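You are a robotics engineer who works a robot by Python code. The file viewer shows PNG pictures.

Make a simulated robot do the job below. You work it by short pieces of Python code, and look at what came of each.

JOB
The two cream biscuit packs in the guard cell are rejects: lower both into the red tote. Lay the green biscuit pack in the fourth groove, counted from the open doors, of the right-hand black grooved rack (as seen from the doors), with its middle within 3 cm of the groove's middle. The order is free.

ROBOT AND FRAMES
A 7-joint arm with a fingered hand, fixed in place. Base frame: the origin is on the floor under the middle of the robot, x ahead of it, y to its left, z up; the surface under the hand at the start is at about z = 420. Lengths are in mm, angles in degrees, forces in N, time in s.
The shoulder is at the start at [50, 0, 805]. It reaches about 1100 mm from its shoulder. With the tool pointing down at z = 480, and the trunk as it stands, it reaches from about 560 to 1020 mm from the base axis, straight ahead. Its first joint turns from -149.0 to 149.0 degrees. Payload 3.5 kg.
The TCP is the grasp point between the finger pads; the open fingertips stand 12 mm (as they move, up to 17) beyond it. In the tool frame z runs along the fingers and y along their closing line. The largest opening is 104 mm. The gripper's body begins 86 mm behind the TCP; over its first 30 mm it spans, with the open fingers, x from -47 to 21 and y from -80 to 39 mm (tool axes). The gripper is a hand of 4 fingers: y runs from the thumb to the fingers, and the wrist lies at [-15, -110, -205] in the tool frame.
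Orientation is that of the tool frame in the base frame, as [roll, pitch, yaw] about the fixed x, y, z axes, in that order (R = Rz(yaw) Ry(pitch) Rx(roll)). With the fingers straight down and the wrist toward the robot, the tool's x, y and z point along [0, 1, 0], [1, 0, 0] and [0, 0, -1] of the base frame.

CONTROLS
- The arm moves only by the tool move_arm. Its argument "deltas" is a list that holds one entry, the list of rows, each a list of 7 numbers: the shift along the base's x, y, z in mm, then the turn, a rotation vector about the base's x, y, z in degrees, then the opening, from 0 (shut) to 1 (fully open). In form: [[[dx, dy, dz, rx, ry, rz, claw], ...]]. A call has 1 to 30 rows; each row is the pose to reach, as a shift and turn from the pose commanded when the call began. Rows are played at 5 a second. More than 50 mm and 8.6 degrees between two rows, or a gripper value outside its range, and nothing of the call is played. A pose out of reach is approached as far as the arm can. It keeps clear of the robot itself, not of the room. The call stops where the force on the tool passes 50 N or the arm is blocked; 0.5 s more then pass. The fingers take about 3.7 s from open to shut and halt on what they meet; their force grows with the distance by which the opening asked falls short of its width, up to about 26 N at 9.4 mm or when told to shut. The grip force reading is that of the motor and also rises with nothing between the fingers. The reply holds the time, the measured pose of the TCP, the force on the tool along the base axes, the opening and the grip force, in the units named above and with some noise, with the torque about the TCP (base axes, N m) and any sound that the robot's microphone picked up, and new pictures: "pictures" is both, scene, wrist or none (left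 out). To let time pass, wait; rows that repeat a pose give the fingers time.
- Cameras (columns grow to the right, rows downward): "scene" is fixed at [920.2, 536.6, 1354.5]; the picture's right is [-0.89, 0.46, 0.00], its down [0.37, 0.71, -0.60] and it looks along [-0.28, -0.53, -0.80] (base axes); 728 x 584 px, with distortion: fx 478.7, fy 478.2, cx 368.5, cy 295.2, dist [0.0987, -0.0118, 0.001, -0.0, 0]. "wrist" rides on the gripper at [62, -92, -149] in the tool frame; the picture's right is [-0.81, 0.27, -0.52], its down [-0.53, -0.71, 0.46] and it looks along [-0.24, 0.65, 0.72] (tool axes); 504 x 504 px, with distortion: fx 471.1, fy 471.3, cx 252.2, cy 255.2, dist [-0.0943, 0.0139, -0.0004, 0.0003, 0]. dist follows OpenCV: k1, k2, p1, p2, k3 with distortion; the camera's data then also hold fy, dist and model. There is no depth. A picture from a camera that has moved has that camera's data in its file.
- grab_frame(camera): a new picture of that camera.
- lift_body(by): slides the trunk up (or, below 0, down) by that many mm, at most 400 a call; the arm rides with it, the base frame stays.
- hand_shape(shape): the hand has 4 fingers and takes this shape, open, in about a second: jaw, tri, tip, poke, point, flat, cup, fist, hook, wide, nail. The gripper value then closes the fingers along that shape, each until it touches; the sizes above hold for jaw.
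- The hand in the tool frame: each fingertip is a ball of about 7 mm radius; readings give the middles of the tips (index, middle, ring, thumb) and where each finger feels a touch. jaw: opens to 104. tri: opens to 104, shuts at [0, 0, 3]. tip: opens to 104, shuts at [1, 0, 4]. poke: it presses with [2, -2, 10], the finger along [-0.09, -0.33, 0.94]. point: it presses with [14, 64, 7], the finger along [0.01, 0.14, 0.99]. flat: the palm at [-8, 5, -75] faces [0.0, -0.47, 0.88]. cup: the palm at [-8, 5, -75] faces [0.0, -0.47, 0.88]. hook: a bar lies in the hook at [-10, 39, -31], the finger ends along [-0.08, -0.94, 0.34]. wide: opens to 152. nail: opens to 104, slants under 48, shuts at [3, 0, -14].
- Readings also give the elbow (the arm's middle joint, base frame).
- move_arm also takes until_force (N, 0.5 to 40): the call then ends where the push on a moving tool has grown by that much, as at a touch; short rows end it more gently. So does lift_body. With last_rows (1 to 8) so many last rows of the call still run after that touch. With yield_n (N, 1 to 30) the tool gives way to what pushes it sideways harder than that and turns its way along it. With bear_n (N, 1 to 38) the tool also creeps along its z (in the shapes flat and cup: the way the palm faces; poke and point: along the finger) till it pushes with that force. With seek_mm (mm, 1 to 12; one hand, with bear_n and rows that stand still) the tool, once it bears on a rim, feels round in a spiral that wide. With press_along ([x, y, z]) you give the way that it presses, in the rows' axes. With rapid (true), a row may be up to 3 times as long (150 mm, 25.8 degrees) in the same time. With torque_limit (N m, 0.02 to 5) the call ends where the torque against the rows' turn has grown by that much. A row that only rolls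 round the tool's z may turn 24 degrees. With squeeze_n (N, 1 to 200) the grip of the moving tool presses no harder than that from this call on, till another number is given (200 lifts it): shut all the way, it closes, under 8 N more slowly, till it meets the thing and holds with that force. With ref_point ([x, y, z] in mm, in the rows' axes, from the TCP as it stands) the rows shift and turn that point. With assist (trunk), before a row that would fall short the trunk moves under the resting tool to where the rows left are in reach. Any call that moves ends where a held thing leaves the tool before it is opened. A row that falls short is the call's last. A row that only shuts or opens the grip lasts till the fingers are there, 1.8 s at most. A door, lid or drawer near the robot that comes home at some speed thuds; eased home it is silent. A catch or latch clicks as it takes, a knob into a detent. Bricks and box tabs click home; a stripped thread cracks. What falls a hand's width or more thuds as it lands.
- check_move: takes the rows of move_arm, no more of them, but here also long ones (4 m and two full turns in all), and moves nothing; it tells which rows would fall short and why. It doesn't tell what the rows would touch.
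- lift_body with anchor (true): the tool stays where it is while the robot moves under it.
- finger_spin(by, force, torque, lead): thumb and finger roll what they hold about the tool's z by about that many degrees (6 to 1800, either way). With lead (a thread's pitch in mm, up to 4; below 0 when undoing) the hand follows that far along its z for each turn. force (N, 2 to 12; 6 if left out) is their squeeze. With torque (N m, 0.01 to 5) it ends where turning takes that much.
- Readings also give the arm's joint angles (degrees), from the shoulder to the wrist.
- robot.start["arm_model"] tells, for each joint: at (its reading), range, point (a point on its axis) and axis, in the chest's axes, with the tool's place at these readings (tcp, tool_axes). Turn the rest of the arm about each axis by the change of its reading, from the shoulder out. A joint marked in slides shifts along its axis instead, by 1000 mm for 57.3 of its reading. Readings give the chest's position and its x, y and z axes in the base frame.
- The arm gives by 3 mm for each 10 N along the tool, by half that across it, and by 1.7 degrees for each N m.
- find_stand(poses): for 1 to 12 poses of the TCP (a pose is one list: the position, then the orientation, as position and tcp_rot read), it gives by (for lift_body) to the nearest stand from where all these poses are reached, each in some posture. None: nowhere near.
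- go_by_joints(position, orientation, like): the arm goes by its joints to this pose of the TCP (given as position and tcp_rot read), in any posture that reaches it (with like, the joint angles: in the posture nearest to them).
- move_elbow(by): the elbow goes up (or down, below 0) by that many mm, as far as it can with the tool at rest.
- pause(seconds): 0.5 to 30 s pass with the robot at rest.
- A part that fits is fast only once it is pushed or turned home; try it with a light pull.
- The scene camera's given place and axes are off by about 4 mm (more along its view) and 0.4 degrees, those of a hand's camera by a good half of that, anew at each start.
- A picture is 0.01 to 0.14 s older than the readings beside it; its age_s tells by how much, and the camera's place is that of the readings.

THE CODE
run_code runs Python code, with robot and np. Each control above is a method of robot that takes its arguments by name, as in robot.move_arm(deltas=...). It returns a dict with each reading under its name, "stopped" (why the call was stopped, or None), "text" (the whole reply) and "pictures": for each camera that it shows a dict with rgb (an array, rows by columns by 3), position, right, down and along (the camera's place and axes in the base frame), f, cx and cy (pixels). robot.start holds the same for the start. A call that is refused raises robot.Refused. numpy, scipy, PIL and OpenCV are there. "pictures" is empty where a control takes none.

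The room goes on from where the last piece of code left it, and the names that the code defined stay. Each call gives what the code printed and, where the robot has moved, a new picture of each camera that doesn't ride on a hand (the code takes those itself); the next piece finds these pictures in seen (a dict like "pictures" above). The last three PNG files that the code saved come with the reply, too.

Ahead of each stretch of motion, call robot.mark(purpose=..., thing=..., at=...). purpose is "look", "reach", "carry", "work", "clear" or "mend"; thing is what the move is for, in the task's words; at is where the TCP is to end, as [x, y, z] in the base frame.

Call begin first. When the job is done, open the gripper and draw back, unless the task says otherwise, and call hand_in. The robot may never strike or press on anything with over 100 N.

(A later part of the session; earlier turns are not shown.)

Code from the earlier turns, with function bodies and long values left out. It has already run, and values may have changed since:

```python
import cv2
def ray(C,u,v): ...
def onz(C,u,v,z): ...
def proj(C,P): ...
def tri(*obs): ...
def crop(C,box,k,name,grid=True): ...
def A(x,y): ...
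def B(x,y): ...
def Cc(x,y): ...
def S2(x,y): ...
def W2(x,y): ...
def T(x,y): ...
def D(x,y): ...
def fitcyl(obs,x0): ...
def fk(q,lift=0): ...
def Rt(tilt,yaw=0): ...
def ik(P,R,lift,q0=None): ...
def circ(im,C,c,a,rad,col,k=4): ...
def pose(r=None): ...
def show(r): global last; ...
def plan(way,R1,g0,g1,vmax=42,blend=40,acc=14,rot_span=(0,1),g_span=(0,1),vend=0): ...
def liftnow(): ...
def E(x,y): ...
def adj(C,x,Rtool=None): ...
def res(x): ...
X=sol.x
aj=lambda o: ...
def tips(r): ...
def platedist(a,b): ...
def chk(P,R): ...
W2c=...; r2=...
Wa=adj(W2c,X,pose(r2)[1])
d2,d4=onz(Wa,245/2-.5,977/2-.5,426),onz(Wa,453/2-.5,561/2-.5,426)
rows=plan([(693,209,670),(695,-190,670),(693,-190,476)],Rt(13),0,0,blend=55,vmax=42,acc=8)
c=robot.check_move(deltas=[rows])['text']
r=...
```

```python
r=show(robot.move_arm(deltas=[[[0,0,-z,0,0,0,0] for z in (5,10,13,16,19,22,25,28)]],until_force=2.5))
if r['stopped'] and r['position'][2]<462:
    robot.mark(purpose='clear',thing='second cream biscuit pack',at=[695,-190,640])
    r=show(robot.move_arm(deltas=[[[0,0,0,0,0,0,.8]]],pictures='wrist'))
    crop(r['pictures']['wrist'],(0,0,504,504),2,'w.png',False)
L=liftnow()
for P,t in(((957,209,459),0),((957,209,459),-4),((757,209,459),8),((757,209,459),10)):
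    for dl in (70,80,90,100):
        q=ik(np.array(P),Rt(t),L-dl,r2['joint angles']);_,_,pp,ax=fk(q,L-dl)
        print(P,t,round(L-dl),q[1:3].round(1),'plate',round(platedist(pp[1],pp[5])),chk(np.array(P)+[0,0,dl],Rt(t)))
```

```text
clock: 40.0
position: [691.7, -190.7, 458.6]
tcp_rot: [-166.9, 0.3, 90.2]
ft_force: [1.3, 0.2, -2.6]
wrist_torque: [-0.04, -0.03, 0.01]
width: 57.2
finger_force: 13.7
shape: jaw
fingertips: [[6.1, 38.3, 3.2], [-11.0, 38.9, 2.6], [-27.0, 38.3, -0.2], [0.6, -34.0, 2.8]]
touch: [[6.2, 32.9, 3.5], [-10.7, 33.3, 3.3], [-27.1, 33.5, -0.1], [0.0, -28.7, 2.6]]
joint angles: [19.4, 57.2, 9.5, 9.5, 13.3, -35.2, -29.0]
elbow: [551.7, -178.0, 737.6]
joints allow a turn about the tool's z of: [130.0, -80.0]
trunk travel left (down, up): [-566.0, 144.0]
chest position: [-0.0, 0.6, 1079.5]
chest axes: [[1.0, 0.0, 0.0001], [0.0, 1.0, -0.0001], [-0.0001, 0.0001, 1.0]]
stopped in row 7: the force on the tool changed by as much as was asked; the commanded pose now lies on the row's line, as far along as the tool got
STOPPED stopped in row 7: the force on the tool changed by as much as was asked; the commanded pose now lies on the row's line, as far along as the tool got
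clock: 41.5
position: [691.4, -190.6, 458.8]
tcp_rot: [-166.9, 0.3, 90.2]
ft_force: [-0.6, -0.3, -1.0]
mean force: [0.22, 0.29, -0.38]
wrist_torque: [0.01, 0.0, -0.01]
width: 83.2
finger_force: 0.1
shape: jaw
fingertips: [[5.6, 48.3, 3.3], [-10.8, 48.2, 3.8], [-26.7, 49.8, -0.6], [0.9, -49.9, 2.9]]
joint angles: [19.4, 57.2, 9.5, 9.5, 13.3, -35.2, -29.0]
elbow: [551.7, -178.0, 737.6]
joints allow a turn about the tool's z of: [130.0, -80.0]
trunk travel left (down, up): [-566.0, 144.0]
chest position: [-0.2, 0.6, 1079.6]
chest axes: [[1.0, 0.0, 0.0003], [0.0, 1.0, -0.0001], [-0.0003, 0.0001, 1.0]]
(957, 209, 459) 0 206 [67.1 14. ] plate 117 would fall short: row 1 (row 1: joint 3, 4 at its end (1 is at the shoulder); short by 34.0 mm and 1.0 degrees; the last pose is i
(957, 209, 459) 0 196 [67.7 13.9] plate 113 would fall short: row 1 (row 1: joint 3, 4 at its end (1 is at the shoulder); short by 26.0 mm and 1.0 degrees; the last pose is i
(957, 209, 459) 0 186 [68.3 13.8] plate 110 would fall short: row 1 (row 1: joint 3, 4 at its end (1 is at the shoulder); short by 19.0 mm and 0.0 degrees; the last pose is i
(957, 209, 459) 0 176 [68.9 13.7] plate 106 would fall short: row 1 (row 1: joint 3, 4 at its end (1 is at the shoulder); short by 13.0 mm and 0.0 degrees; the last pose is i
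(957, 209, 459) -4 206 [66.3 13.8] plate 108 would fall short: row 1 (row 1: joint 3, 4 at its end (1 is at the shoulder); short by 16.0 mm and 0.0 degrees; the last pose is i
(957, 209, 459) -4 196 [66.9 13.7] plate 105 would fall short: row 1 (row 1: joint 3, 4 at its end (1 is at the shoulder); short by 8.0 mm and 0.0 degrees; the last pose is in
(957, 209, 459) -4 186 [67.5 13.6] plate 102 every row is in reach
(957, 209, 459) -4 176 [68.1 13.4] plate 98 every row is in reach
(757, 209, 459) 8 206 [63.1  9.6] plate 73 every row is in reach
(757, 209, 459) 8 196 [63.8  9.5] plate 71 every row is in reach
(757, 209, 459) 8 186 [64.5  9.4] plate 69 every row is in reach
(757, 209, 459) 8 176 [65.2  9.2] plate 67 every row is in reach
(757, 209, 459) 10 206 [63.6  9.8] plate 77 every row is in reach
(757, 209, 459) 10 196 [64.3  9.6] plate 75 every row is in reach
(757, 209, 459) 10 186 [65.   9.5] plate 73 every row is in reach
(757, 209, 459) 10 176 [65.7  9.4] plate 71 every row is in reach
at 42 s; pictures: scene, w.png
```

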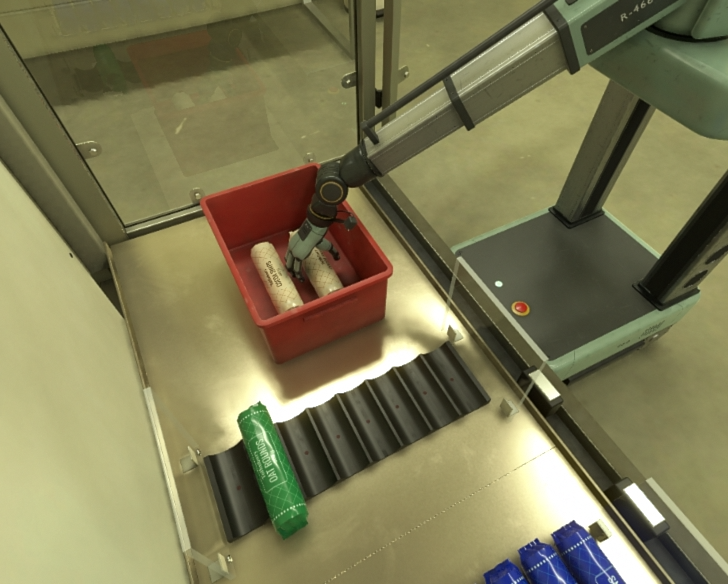

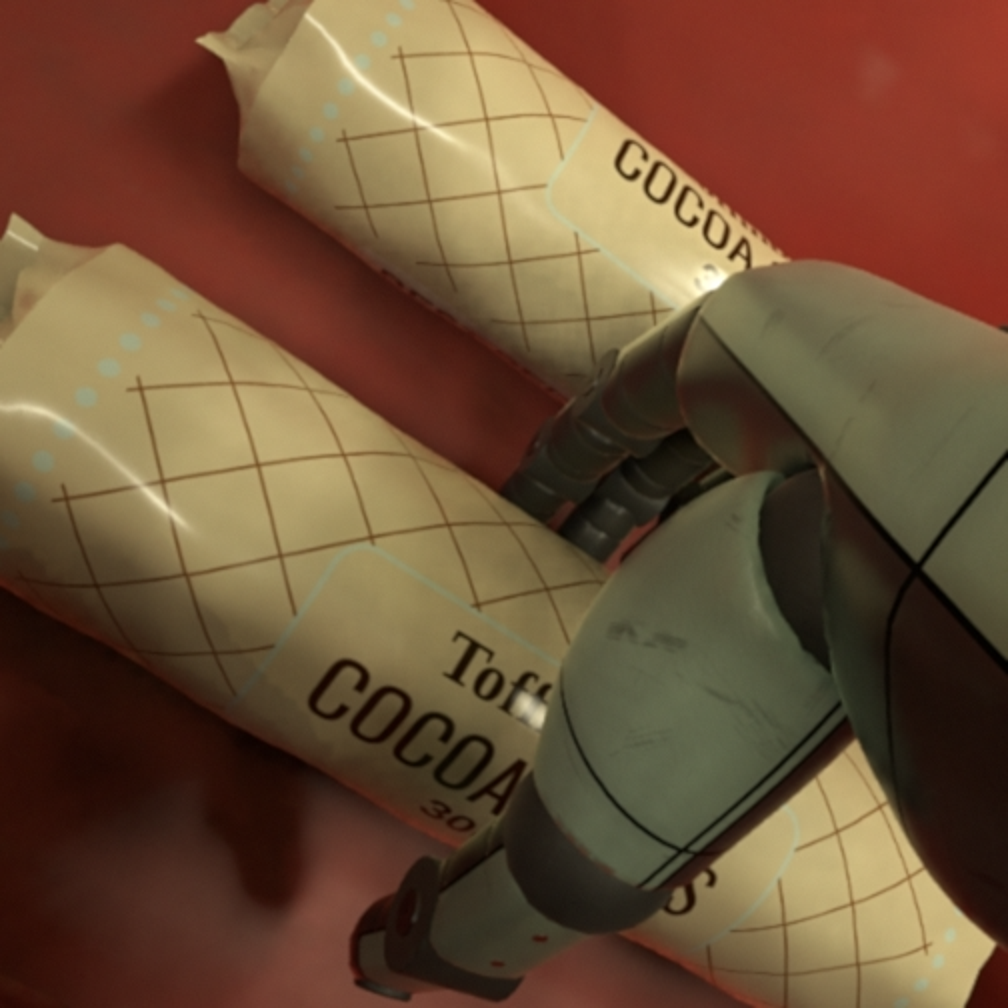

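```python
robot.mark(purpose='reach',thing='green biscuit pack',at=[955,209,562])
rows=plan([(706,-190,660),(945,200,660),(955,209,562)],Rt(-4),.8,.88,blend=65,vmax=46,rot_span=(.25,.85),g_span=(.3,.6))
c=robot.check_move(deltas=[rows])['text'];print(len(rows),c)
if c.startswith('every'):
    r=show(robot.move_arm(deltas=[rows],pictures='both'));r3=r
    W3=r['pictures']['wrist'];crop(W3,(0,0,504,504),2,'w.png')
```

```text
19 every row is in reach
fingertips at the last pose, as now bent (base frame): [[1005.0, 215.0, 560.0], [1003.0, 198.0, 560.0], [1004.0, 182.0, 564.0], [906.0, 209.0, 554.0]]
clock: 46.1
position: [955.6, 209.3, 560.7]
tcp_rot: [176.2, -0.4, 89.8]
ft_force: [1.0, 0.0, 0.1]
wrist_torque: [-0.02, -0.03, 0.0]
width: 91.2
finger_force: 0.1
shape: jaw
fingertips: [[6.0, 52.2, 4.4], [-11.0, 53.0, 3.1], [-26.9, 53.1, 1.5], [-0.5, -54.5, 3.1]]
joint angles: [-13.9, 68.3, 13.4, 13.4, -18.3, -29.5, 27.1]
elbow: [744.5, 171.0, 794.4]
joints allow a turn about the tool's z of: [10.0, -20.0]
trunk travel left (down, up): [-566.0, 144.0]
chest position: [-0.8, 0.7, 1080.3]
chest axes: [[1.0, 0.0, 0.0], [0.0, 1.0, -0.0007], [0.0, 0.0007, 1.0]]
at 46 s; pictures: scene, w.png
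```

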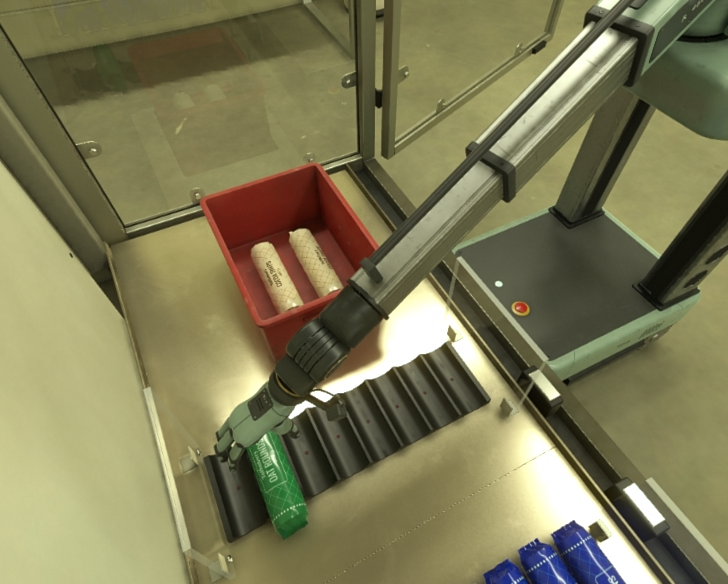

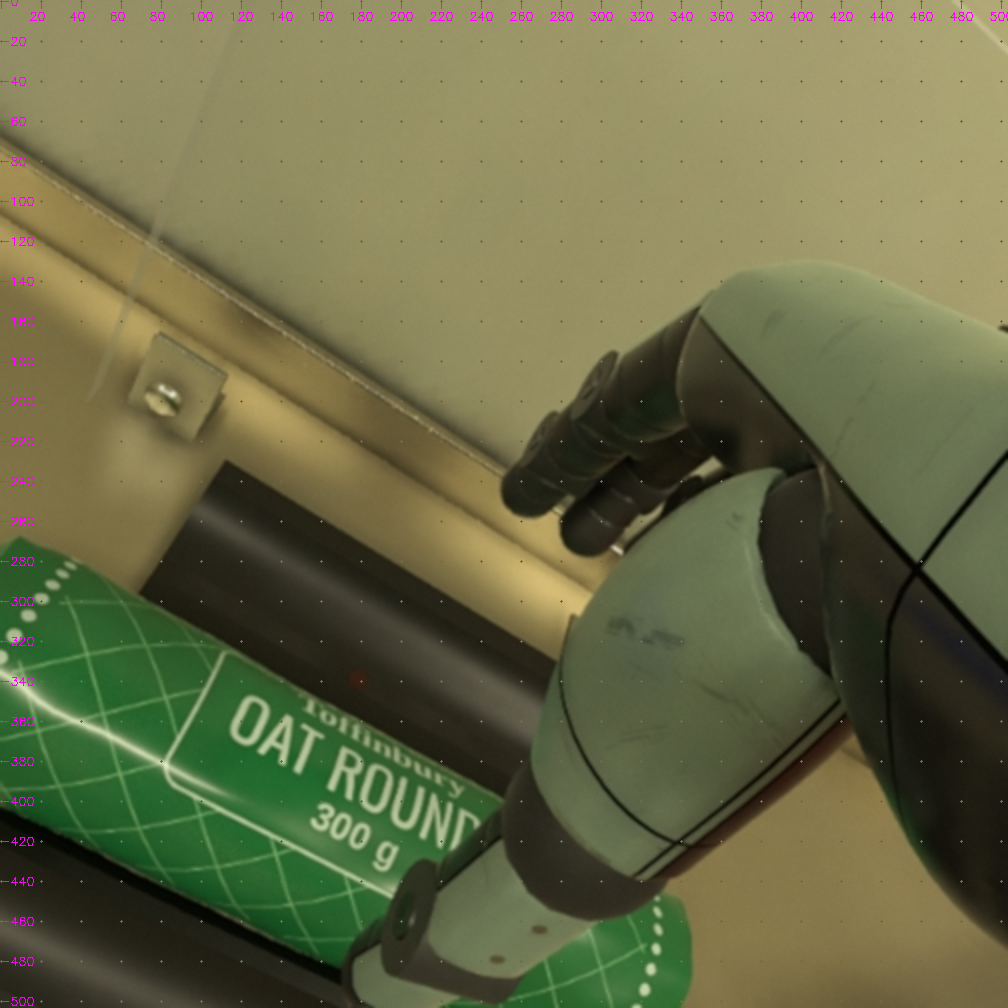

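```python
Wa=adj(W3,X,pose(r3)[1])
d8=onz(Wa,358/2-.5,679/2-.5,426);print(d8,onz(Wa,249/2-.5,720/2-.5,488))
if abs(d8[0]-66.8-957.5)<5:
    robot.mark(purpose='reach',thing='green biscuit pack',at=[956,209,460])
    r=show(robot.lift_body(by=-103))
    if not r['stopped'] and np.linalg.norm(r['ft_force'])<3 and r['position'][2]<462:
        r=show(robot.move_arm(deltas=[[[0,0,0,0,0,0,0]]],squeeze_n=14,pictures='both'))
        crop(r['pictures']['wrist'],(0,0,504,504),2,'w.png',False);crop(r['pictures']['scene'],(170,300,520,570),4,'s.png',False)
```

```text
[1025.56168716  205.54000567  426.        ] [961.62772837 241.48693772 488.        ]
clock: 47.8
position: [956.2, 210.0, 459.8]
tcp_rot: [176.2, -0.4, 89.8]
ft_force: [0.2, 0.0, -0.1]
wrist_torque: [-0.01, 0.01, 0.01]
width: 91.2
finger_force: 0.1
shape: jaw
fingertips: [[6.0, 52.2, 4.4], [-11.0, 53.0, 3.1], [-26.9, 53.1, 1.5], [-0.5, -54.5, 3.1]]
joint angles: [-13.9, 68.4, 13.4, 13.4, -18.2, -29.6, 27.0]
elbow: [739.3, 171.1, 694.4]
trunk travel left (down, up): [-463.0, 247.0]
chest position: [1.4, 0.9, 976.4]
chest axes: [[1.0, 0.0, 0.0], [0.0, 1.0, -0.0007], [0.0, 0.0007, 1.0]]
clock: 49.9
position: [956.2, 208.9, 458.8]
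tcp_rot: [176.2, -0.4, 89.9]
ft_force: [2.3, 0.0, 1.1]
mean force: [0.39, 0.06, 0.09]
wrist_torque: [0.02, -0.03, 0.09]
width: 57.0
finger_force: 14.0
shape: jaw
fingertips: [[6.3, 36.1, 3.5], [-10.9, 35.8, 4.1], [-26.5, 35.2, -0.3], [-0.1, -36.2, 2.8]]
touch: [[6.5, 30.9, 4.0], [-10.8, 31.8, 4.0], [-26.8, 31.2, 0.2], [-0.6, -31.7, 2.2]]
joint angles: [-13.9, 68.3, 13.4, 13.4, -18.1, -29.5, 26.8]
elbow: [741.4, 172.2, 692.3]
joints allow a turn about the tool's z of: [10.0, -20.0]
trunk travel left (down, up): [-463.0, 247.0]
chest position: [1.4, 0.9, 976.6]
chest axes: [[1.0, 0.0, 0.0], [0.0, 1.0, -0.0007], [0.0, 0.0007, 1.0]]
at 50 s; pictures: scene, w.png, s.png
```

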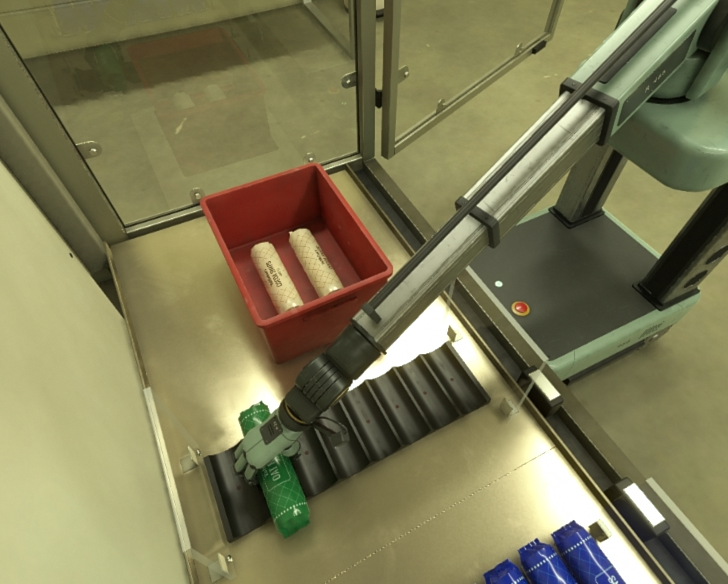

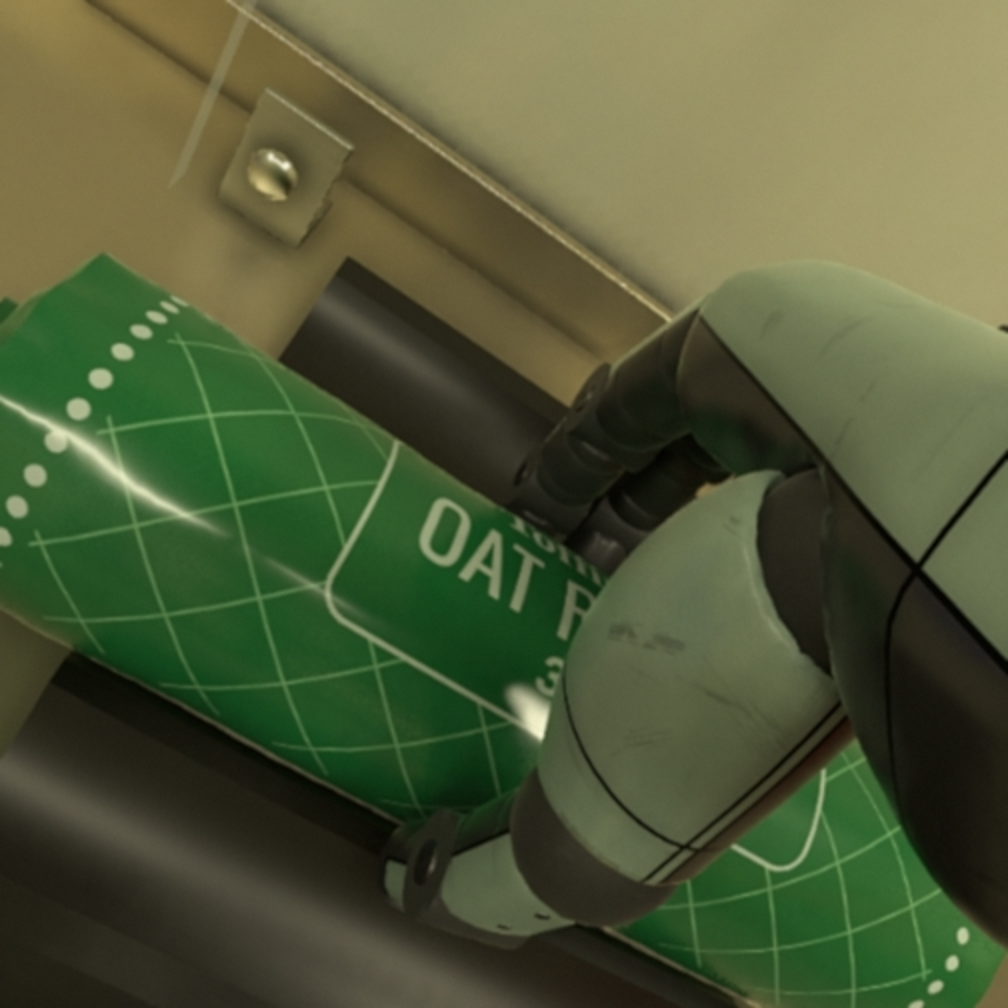

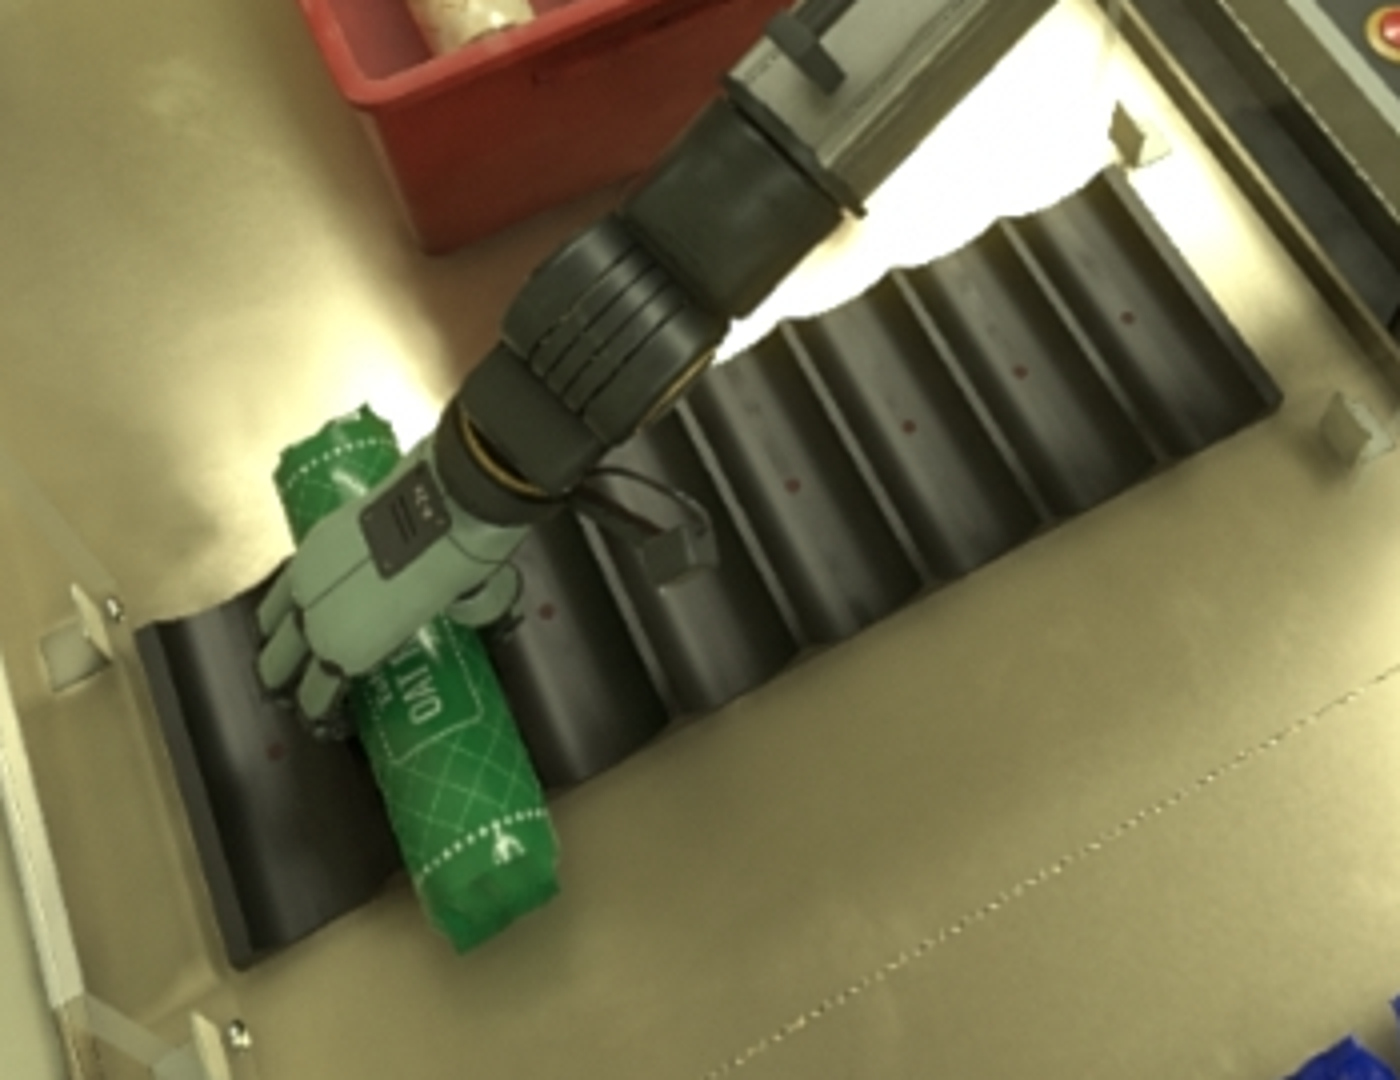

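```python
robot.mark(purpose='carry',thing='green biscuit pack',at=[757.5,208.5,460])
rows=plan([(955,209,525),(757.5,208.5,525),(757.5,208.5,476)],Rt(8.5),0,0,blend=32,vmax=36,acc=9,rot_span=(.15,.75))
c=robot.check_move(deltas=[rows])['text'];print(len(rows),c)
if c.startswith('every'):
    r=show(robot.move_arm(deltas=[rows]))
    if not r['stopped']:
        dx=757.5-r['position'][0]
        r=show(robot.move_arm(deltas=[[[dx,0,-z,0,0,0,0] for z in (5,9,12,14.5,17,19.5,22,24)]],until_force=2.5,pictures='both'))
        crop(r['pictures']['wrist'],(0,0,504,504),2,'w.png',False);crop(r['pictures']['scene'],(170,260,560,570),3,'s.png',False)
```

```text
12 every row is in reach
fingertips at the last pose, as now bent (base frame): [[792.0, 215.0, 466.0], [792.0, 198.0, 466.0], [793.0, 182.0, 470.0], [721.0, 209.0, 478.0]]
clock: 52.8
position: [757.1, 208.4, 474.9]
tcp_rot: [-171.3, 0.1, 89.8]
ft_force: [0.3, 0.1, -2.9]
wrist_torque: [0.03, 0.0, 0.0]
width: 56.3
finger_force: 14.3
shape: jaw
fingertips: [[6.3, 36.1, 3.5], [-10.9, 35.8, 4.1], [-26.5, 35.2, -0.3], [-0.1, -36.2, 2.8]]
touch: [[6.5, 31.3, 4.2], [-11.2, 30.9, 4.4], [-27.1, 31.1, 0.0], [0.7, -31.5, 2.7]]
joint angles: [-17.1, 66.9, 9.0, 9.0, -12.6, -40.3, 25.0]
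elbow: [589.7, 166.2, 737.0]
joints allow a turn about the tool's z of: [100.0, -120.0]
trunk travel left (down, up): [-463.0, 247.0]
chest position: [1.4, 0.9, 976.6]
chest axes: [[1.0, 0.0, 0.0], [0.0, 1.0, -0.0008], [0.0, 0.0008, 1.0]]
clock: 54.7
position: [757.2, 209.2, 458.7]
tcp_rot: [-171.3, 0.2, 89.9]
ft_force: [-0.9, -0.9, -2.3]
wrist_torque: [-0.02, 0.01, 0.02]
width: 56.2
finger_force: 13.9
shape: jaw
fingertips: [[6.6, 34.4, 3.7], [-10.9, 35.8, 4.1], [-26.5, 35.2, -0.3], [-0.1, -36.2, 2.8]]
touch: [[6.2, 31.4, 3.5], [-10.7, 31.0, 3.8], [-27.3, 31.7, 0.2], [-0.2, -30.6, 3.4]]
joint angles: [-17.2, 65.6, 9.2, 9.2, -13.0, -39.1, 25.5]
elbow: [592.4, 166.8, 720.4]
joints allow a turn about the tool's z of: [100.0, -110.0]
trunk travel left (down, up): [-462.0, 248.0]
chest position: [1.3, 0.9, 976.5]
chest axes: [[1.0, 0.0, 0.0001], [0.0, 1.0, -0.0007], [-0.0001, 0.0007, 1.0]]
stopped in row 7: the force on the tool changed by as much as was asked; the commanded pose now lies on the row's line, as far along as the tool got
STOPPED stopped in row 7: the force on the tool changed by as much as was asked; the commanded pose now lies on the row's line, as far along as the tool got
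at 55 s; pictures: scene, w.png, s.png
```

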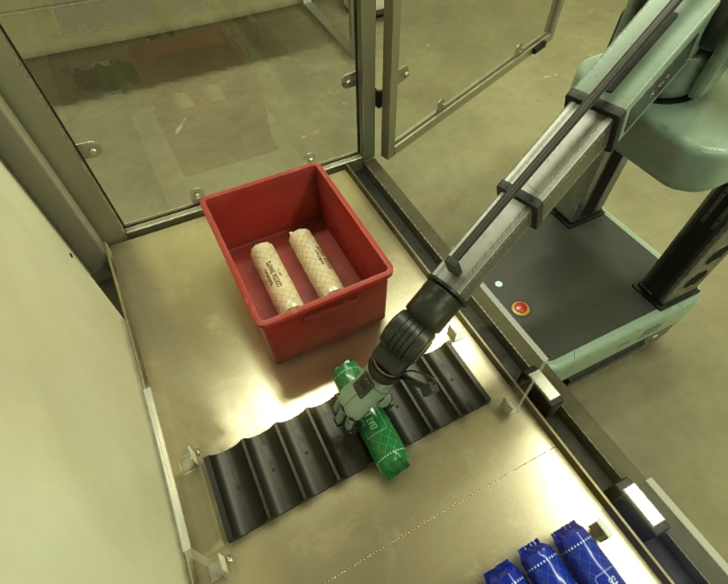

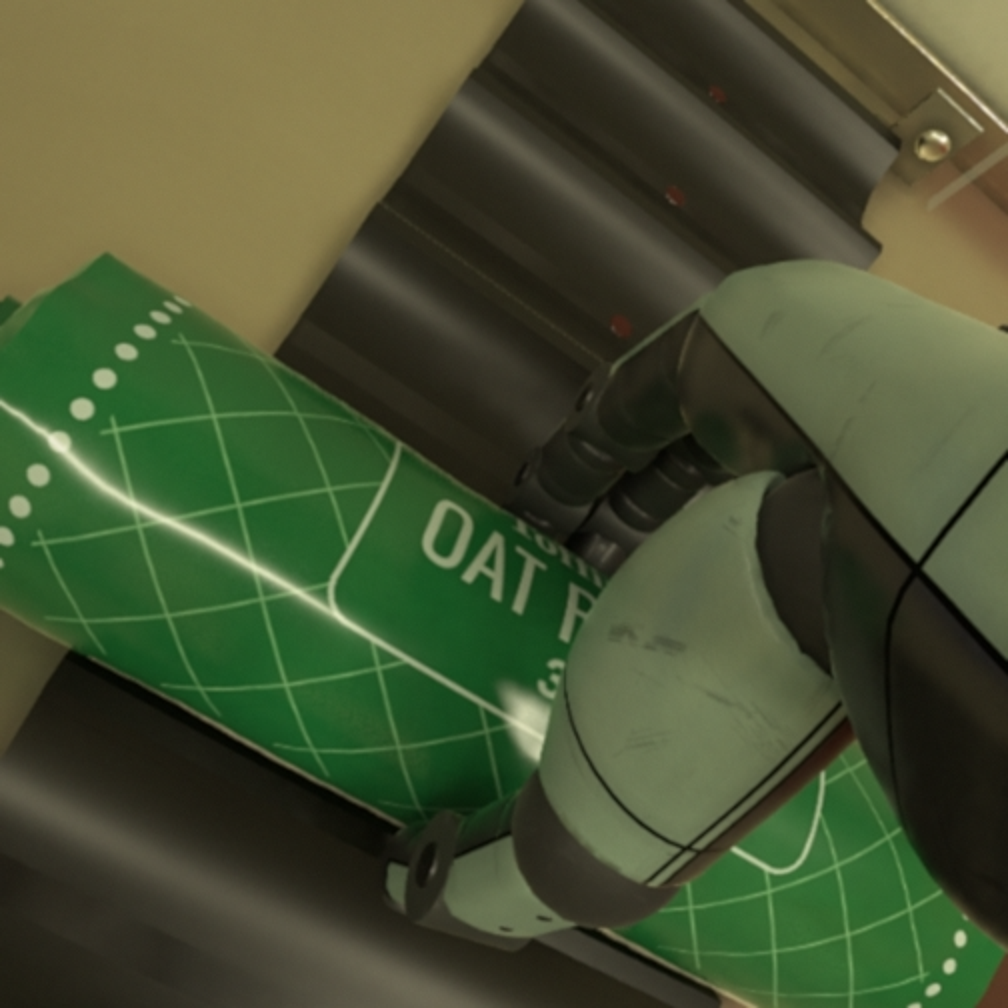

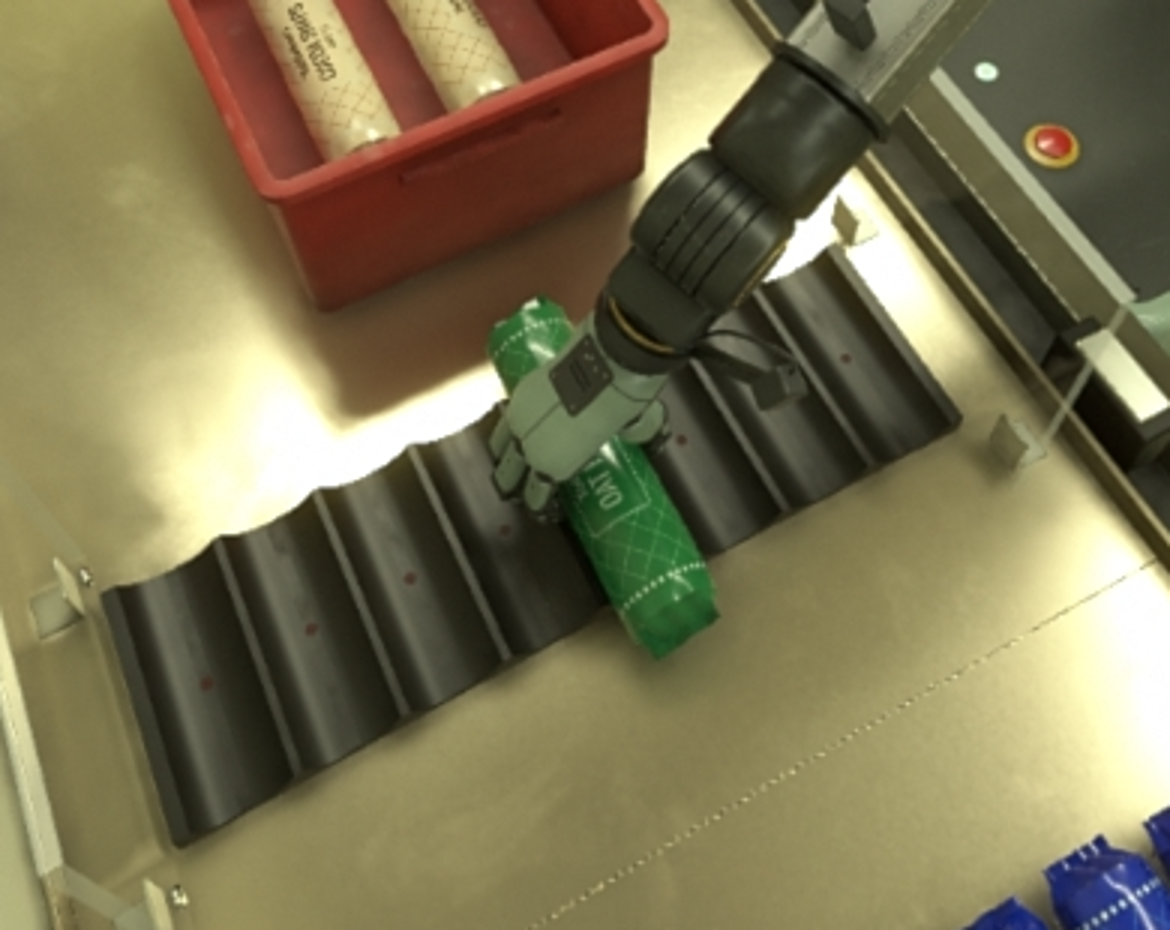

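```python
robot.mark(purpose='clear',thing='green biscuit pack',at=[720,209,740])
r=show(robot.move_arm(deltas=[[[0,0,0,0,0,0,.86]]]))
if r['width']>80 and not r.get('touch'):
    r=show(robot.move_arm(deltas=[plan([(760,209,570),(720,209,740)],Rt(8.5),.86,1,g_span=(.2,.7))],pictures='both'))
    Sf=r['pictures']['scene'];Wf=r['pictures']['wrist']
    crop(Wf,(0,0,504,504),2,'w.png',False);crop(Sf,(300,330,450,500),7,'s.png')
    hsv=cv2.cvtColor(Sf['rgb'],cv2.COLOR_RGB2HSV);m=(hsv[...,0]>48)&(hsv[...,0]<80)&(hsv[...,1]>110);m[:340]=0;m[:,450:]=0
    m=cv2.morphologyEx(m.astype(np.uint8),cv2.MORPH_OPEN,np.ones((3,3)))
    Sa=adj(Sf,X);P=np.array([onz(Sa,u,v,458) for v,u in np.argwhere(m)])
    lo,hi=np.percentile(P,[.5,99.5],axis=0);print('green extent',lo.round(),hi.round(),'middle',((lo+hi)/2).round())
```

```text
clock: 56.3
position: [757.1, 208.7, 458.8]
tcp_rot: [-171.3, 0.2, 89.9]
ft_force: [-0.5, -0.2, -0.2]
mean force: [0.22, 0.17, -0.9]
wrist_torque: [0.02, 0.0, 0.01]
width: 89.8
finger_force: 0.0
shape: jaw
fingertips: [[6.1, 51.0, 3.6], [-11.2, 50.8, 4.2], [-27.7, 52.9, -0.6], [0.7, -52.4, 2.8]]
joint angles: [-17.1, 65.6, 9.2, 9.2, -13.0, -39.1, 25.5]
elbow: [592.4, 166.8, 720.4]
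joints allow a turn about the tool's z of: [100.0, -110.0]
trunk travel left (down, up): [-462.0, 248.0]
chest position: [1.2, 0.9, 976.6]
chest axes: [[1.0, 0.0, 0.0002], [0.0, 1.0, -0.0007], [-0.0002, 0.0007, 1.0]]
clock: 59.4
position: [720.4, 210.5, 740.6]
tcp_rot: [-171.3, 0.2, 89.9]
ft_force: [-0.6, -0.6, 0.3]
wrist_torque: [0.01, 0.01, 0.04]
width: 98.9
finger_force: 0.0
shape: jaw
fingertips: [[5.4, 58.3, 2.6], [-10.0, 59.5, 4.3], [-27.6, 59.9, 0.7], [0.4, -60.0, 2.7]]
joint angles: [-18.1, 88.4, 6.4, 6.4, -9.8, -61.6, 20.9]
elbow: [547.5, 161.9, 963.9]
joints allow a turn about the tool's z of: [100.0, -130.0]
trunk travel left (down, up): [-462.0, 248.0]
chest position: [1.1, 0.9, 976.6]
chest axes: [[1.0, 0.0, 0.0003], [0.0, 1.0, -0.0007], [-0.0003, 0.0007, 1.0]]
green extent [724.  85. 458.] [790. 325. 458.] middle [757. 205. 458.]
at 59 s; pictures: scene, w.png, s.png
```

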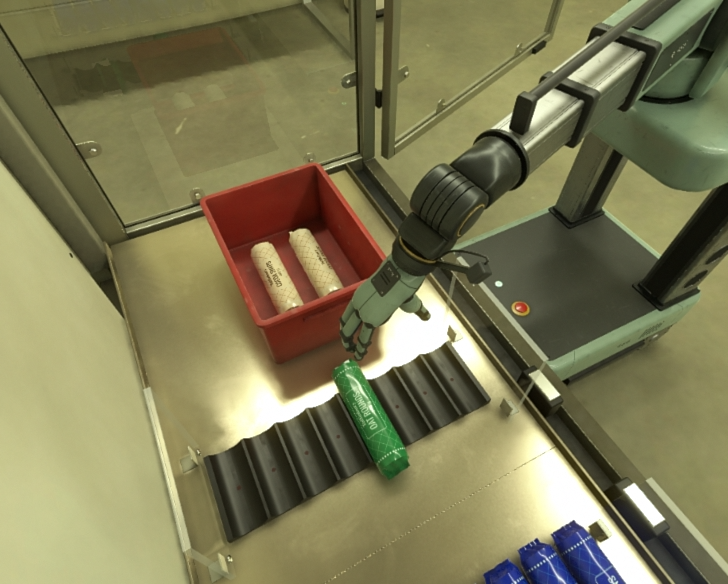

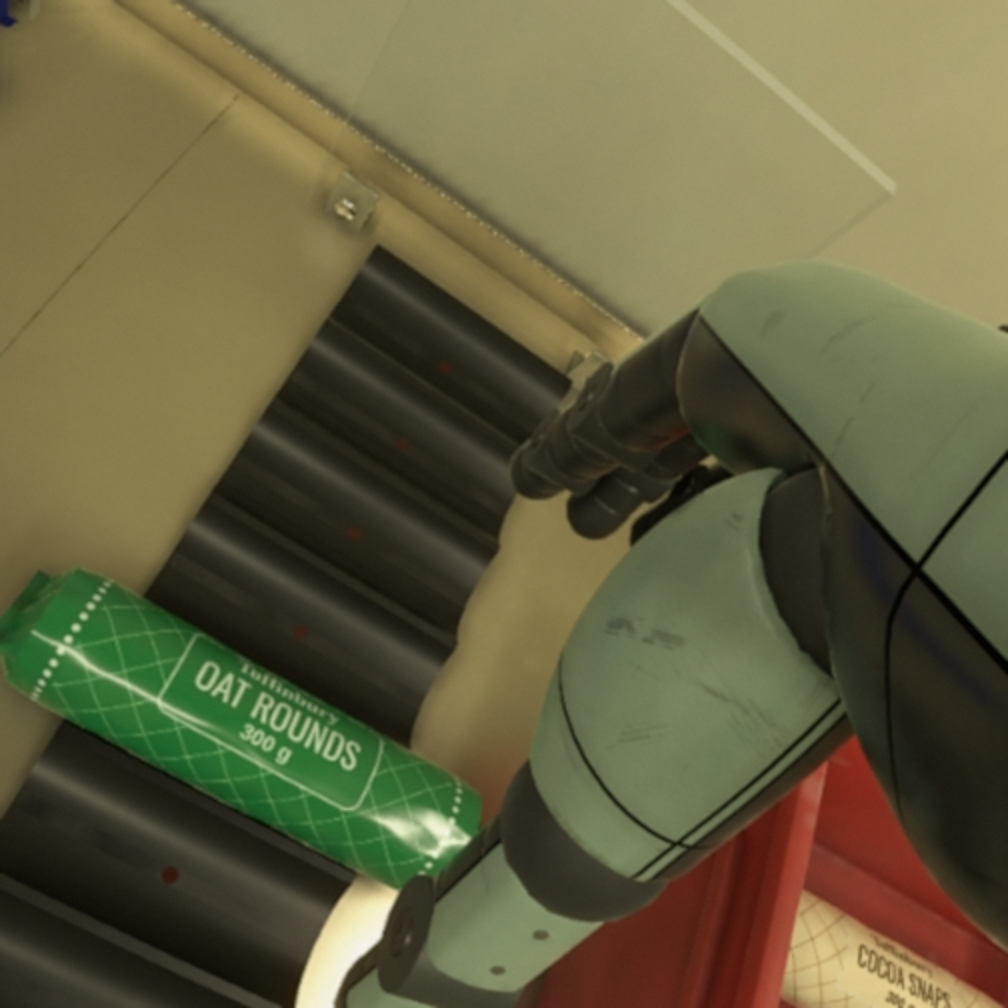

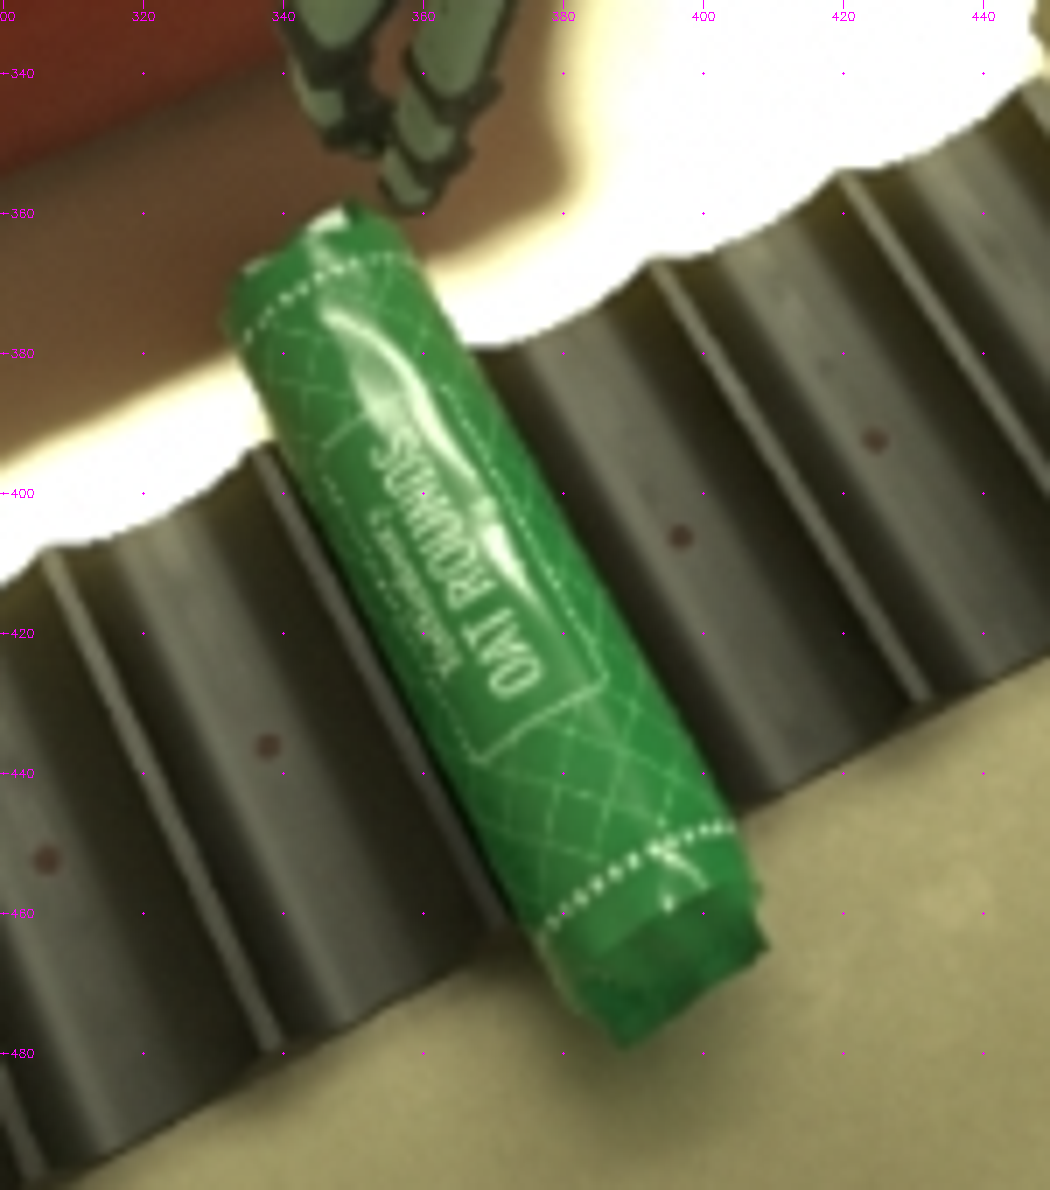

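Request:
hand_in()

```text
Handed in.
```

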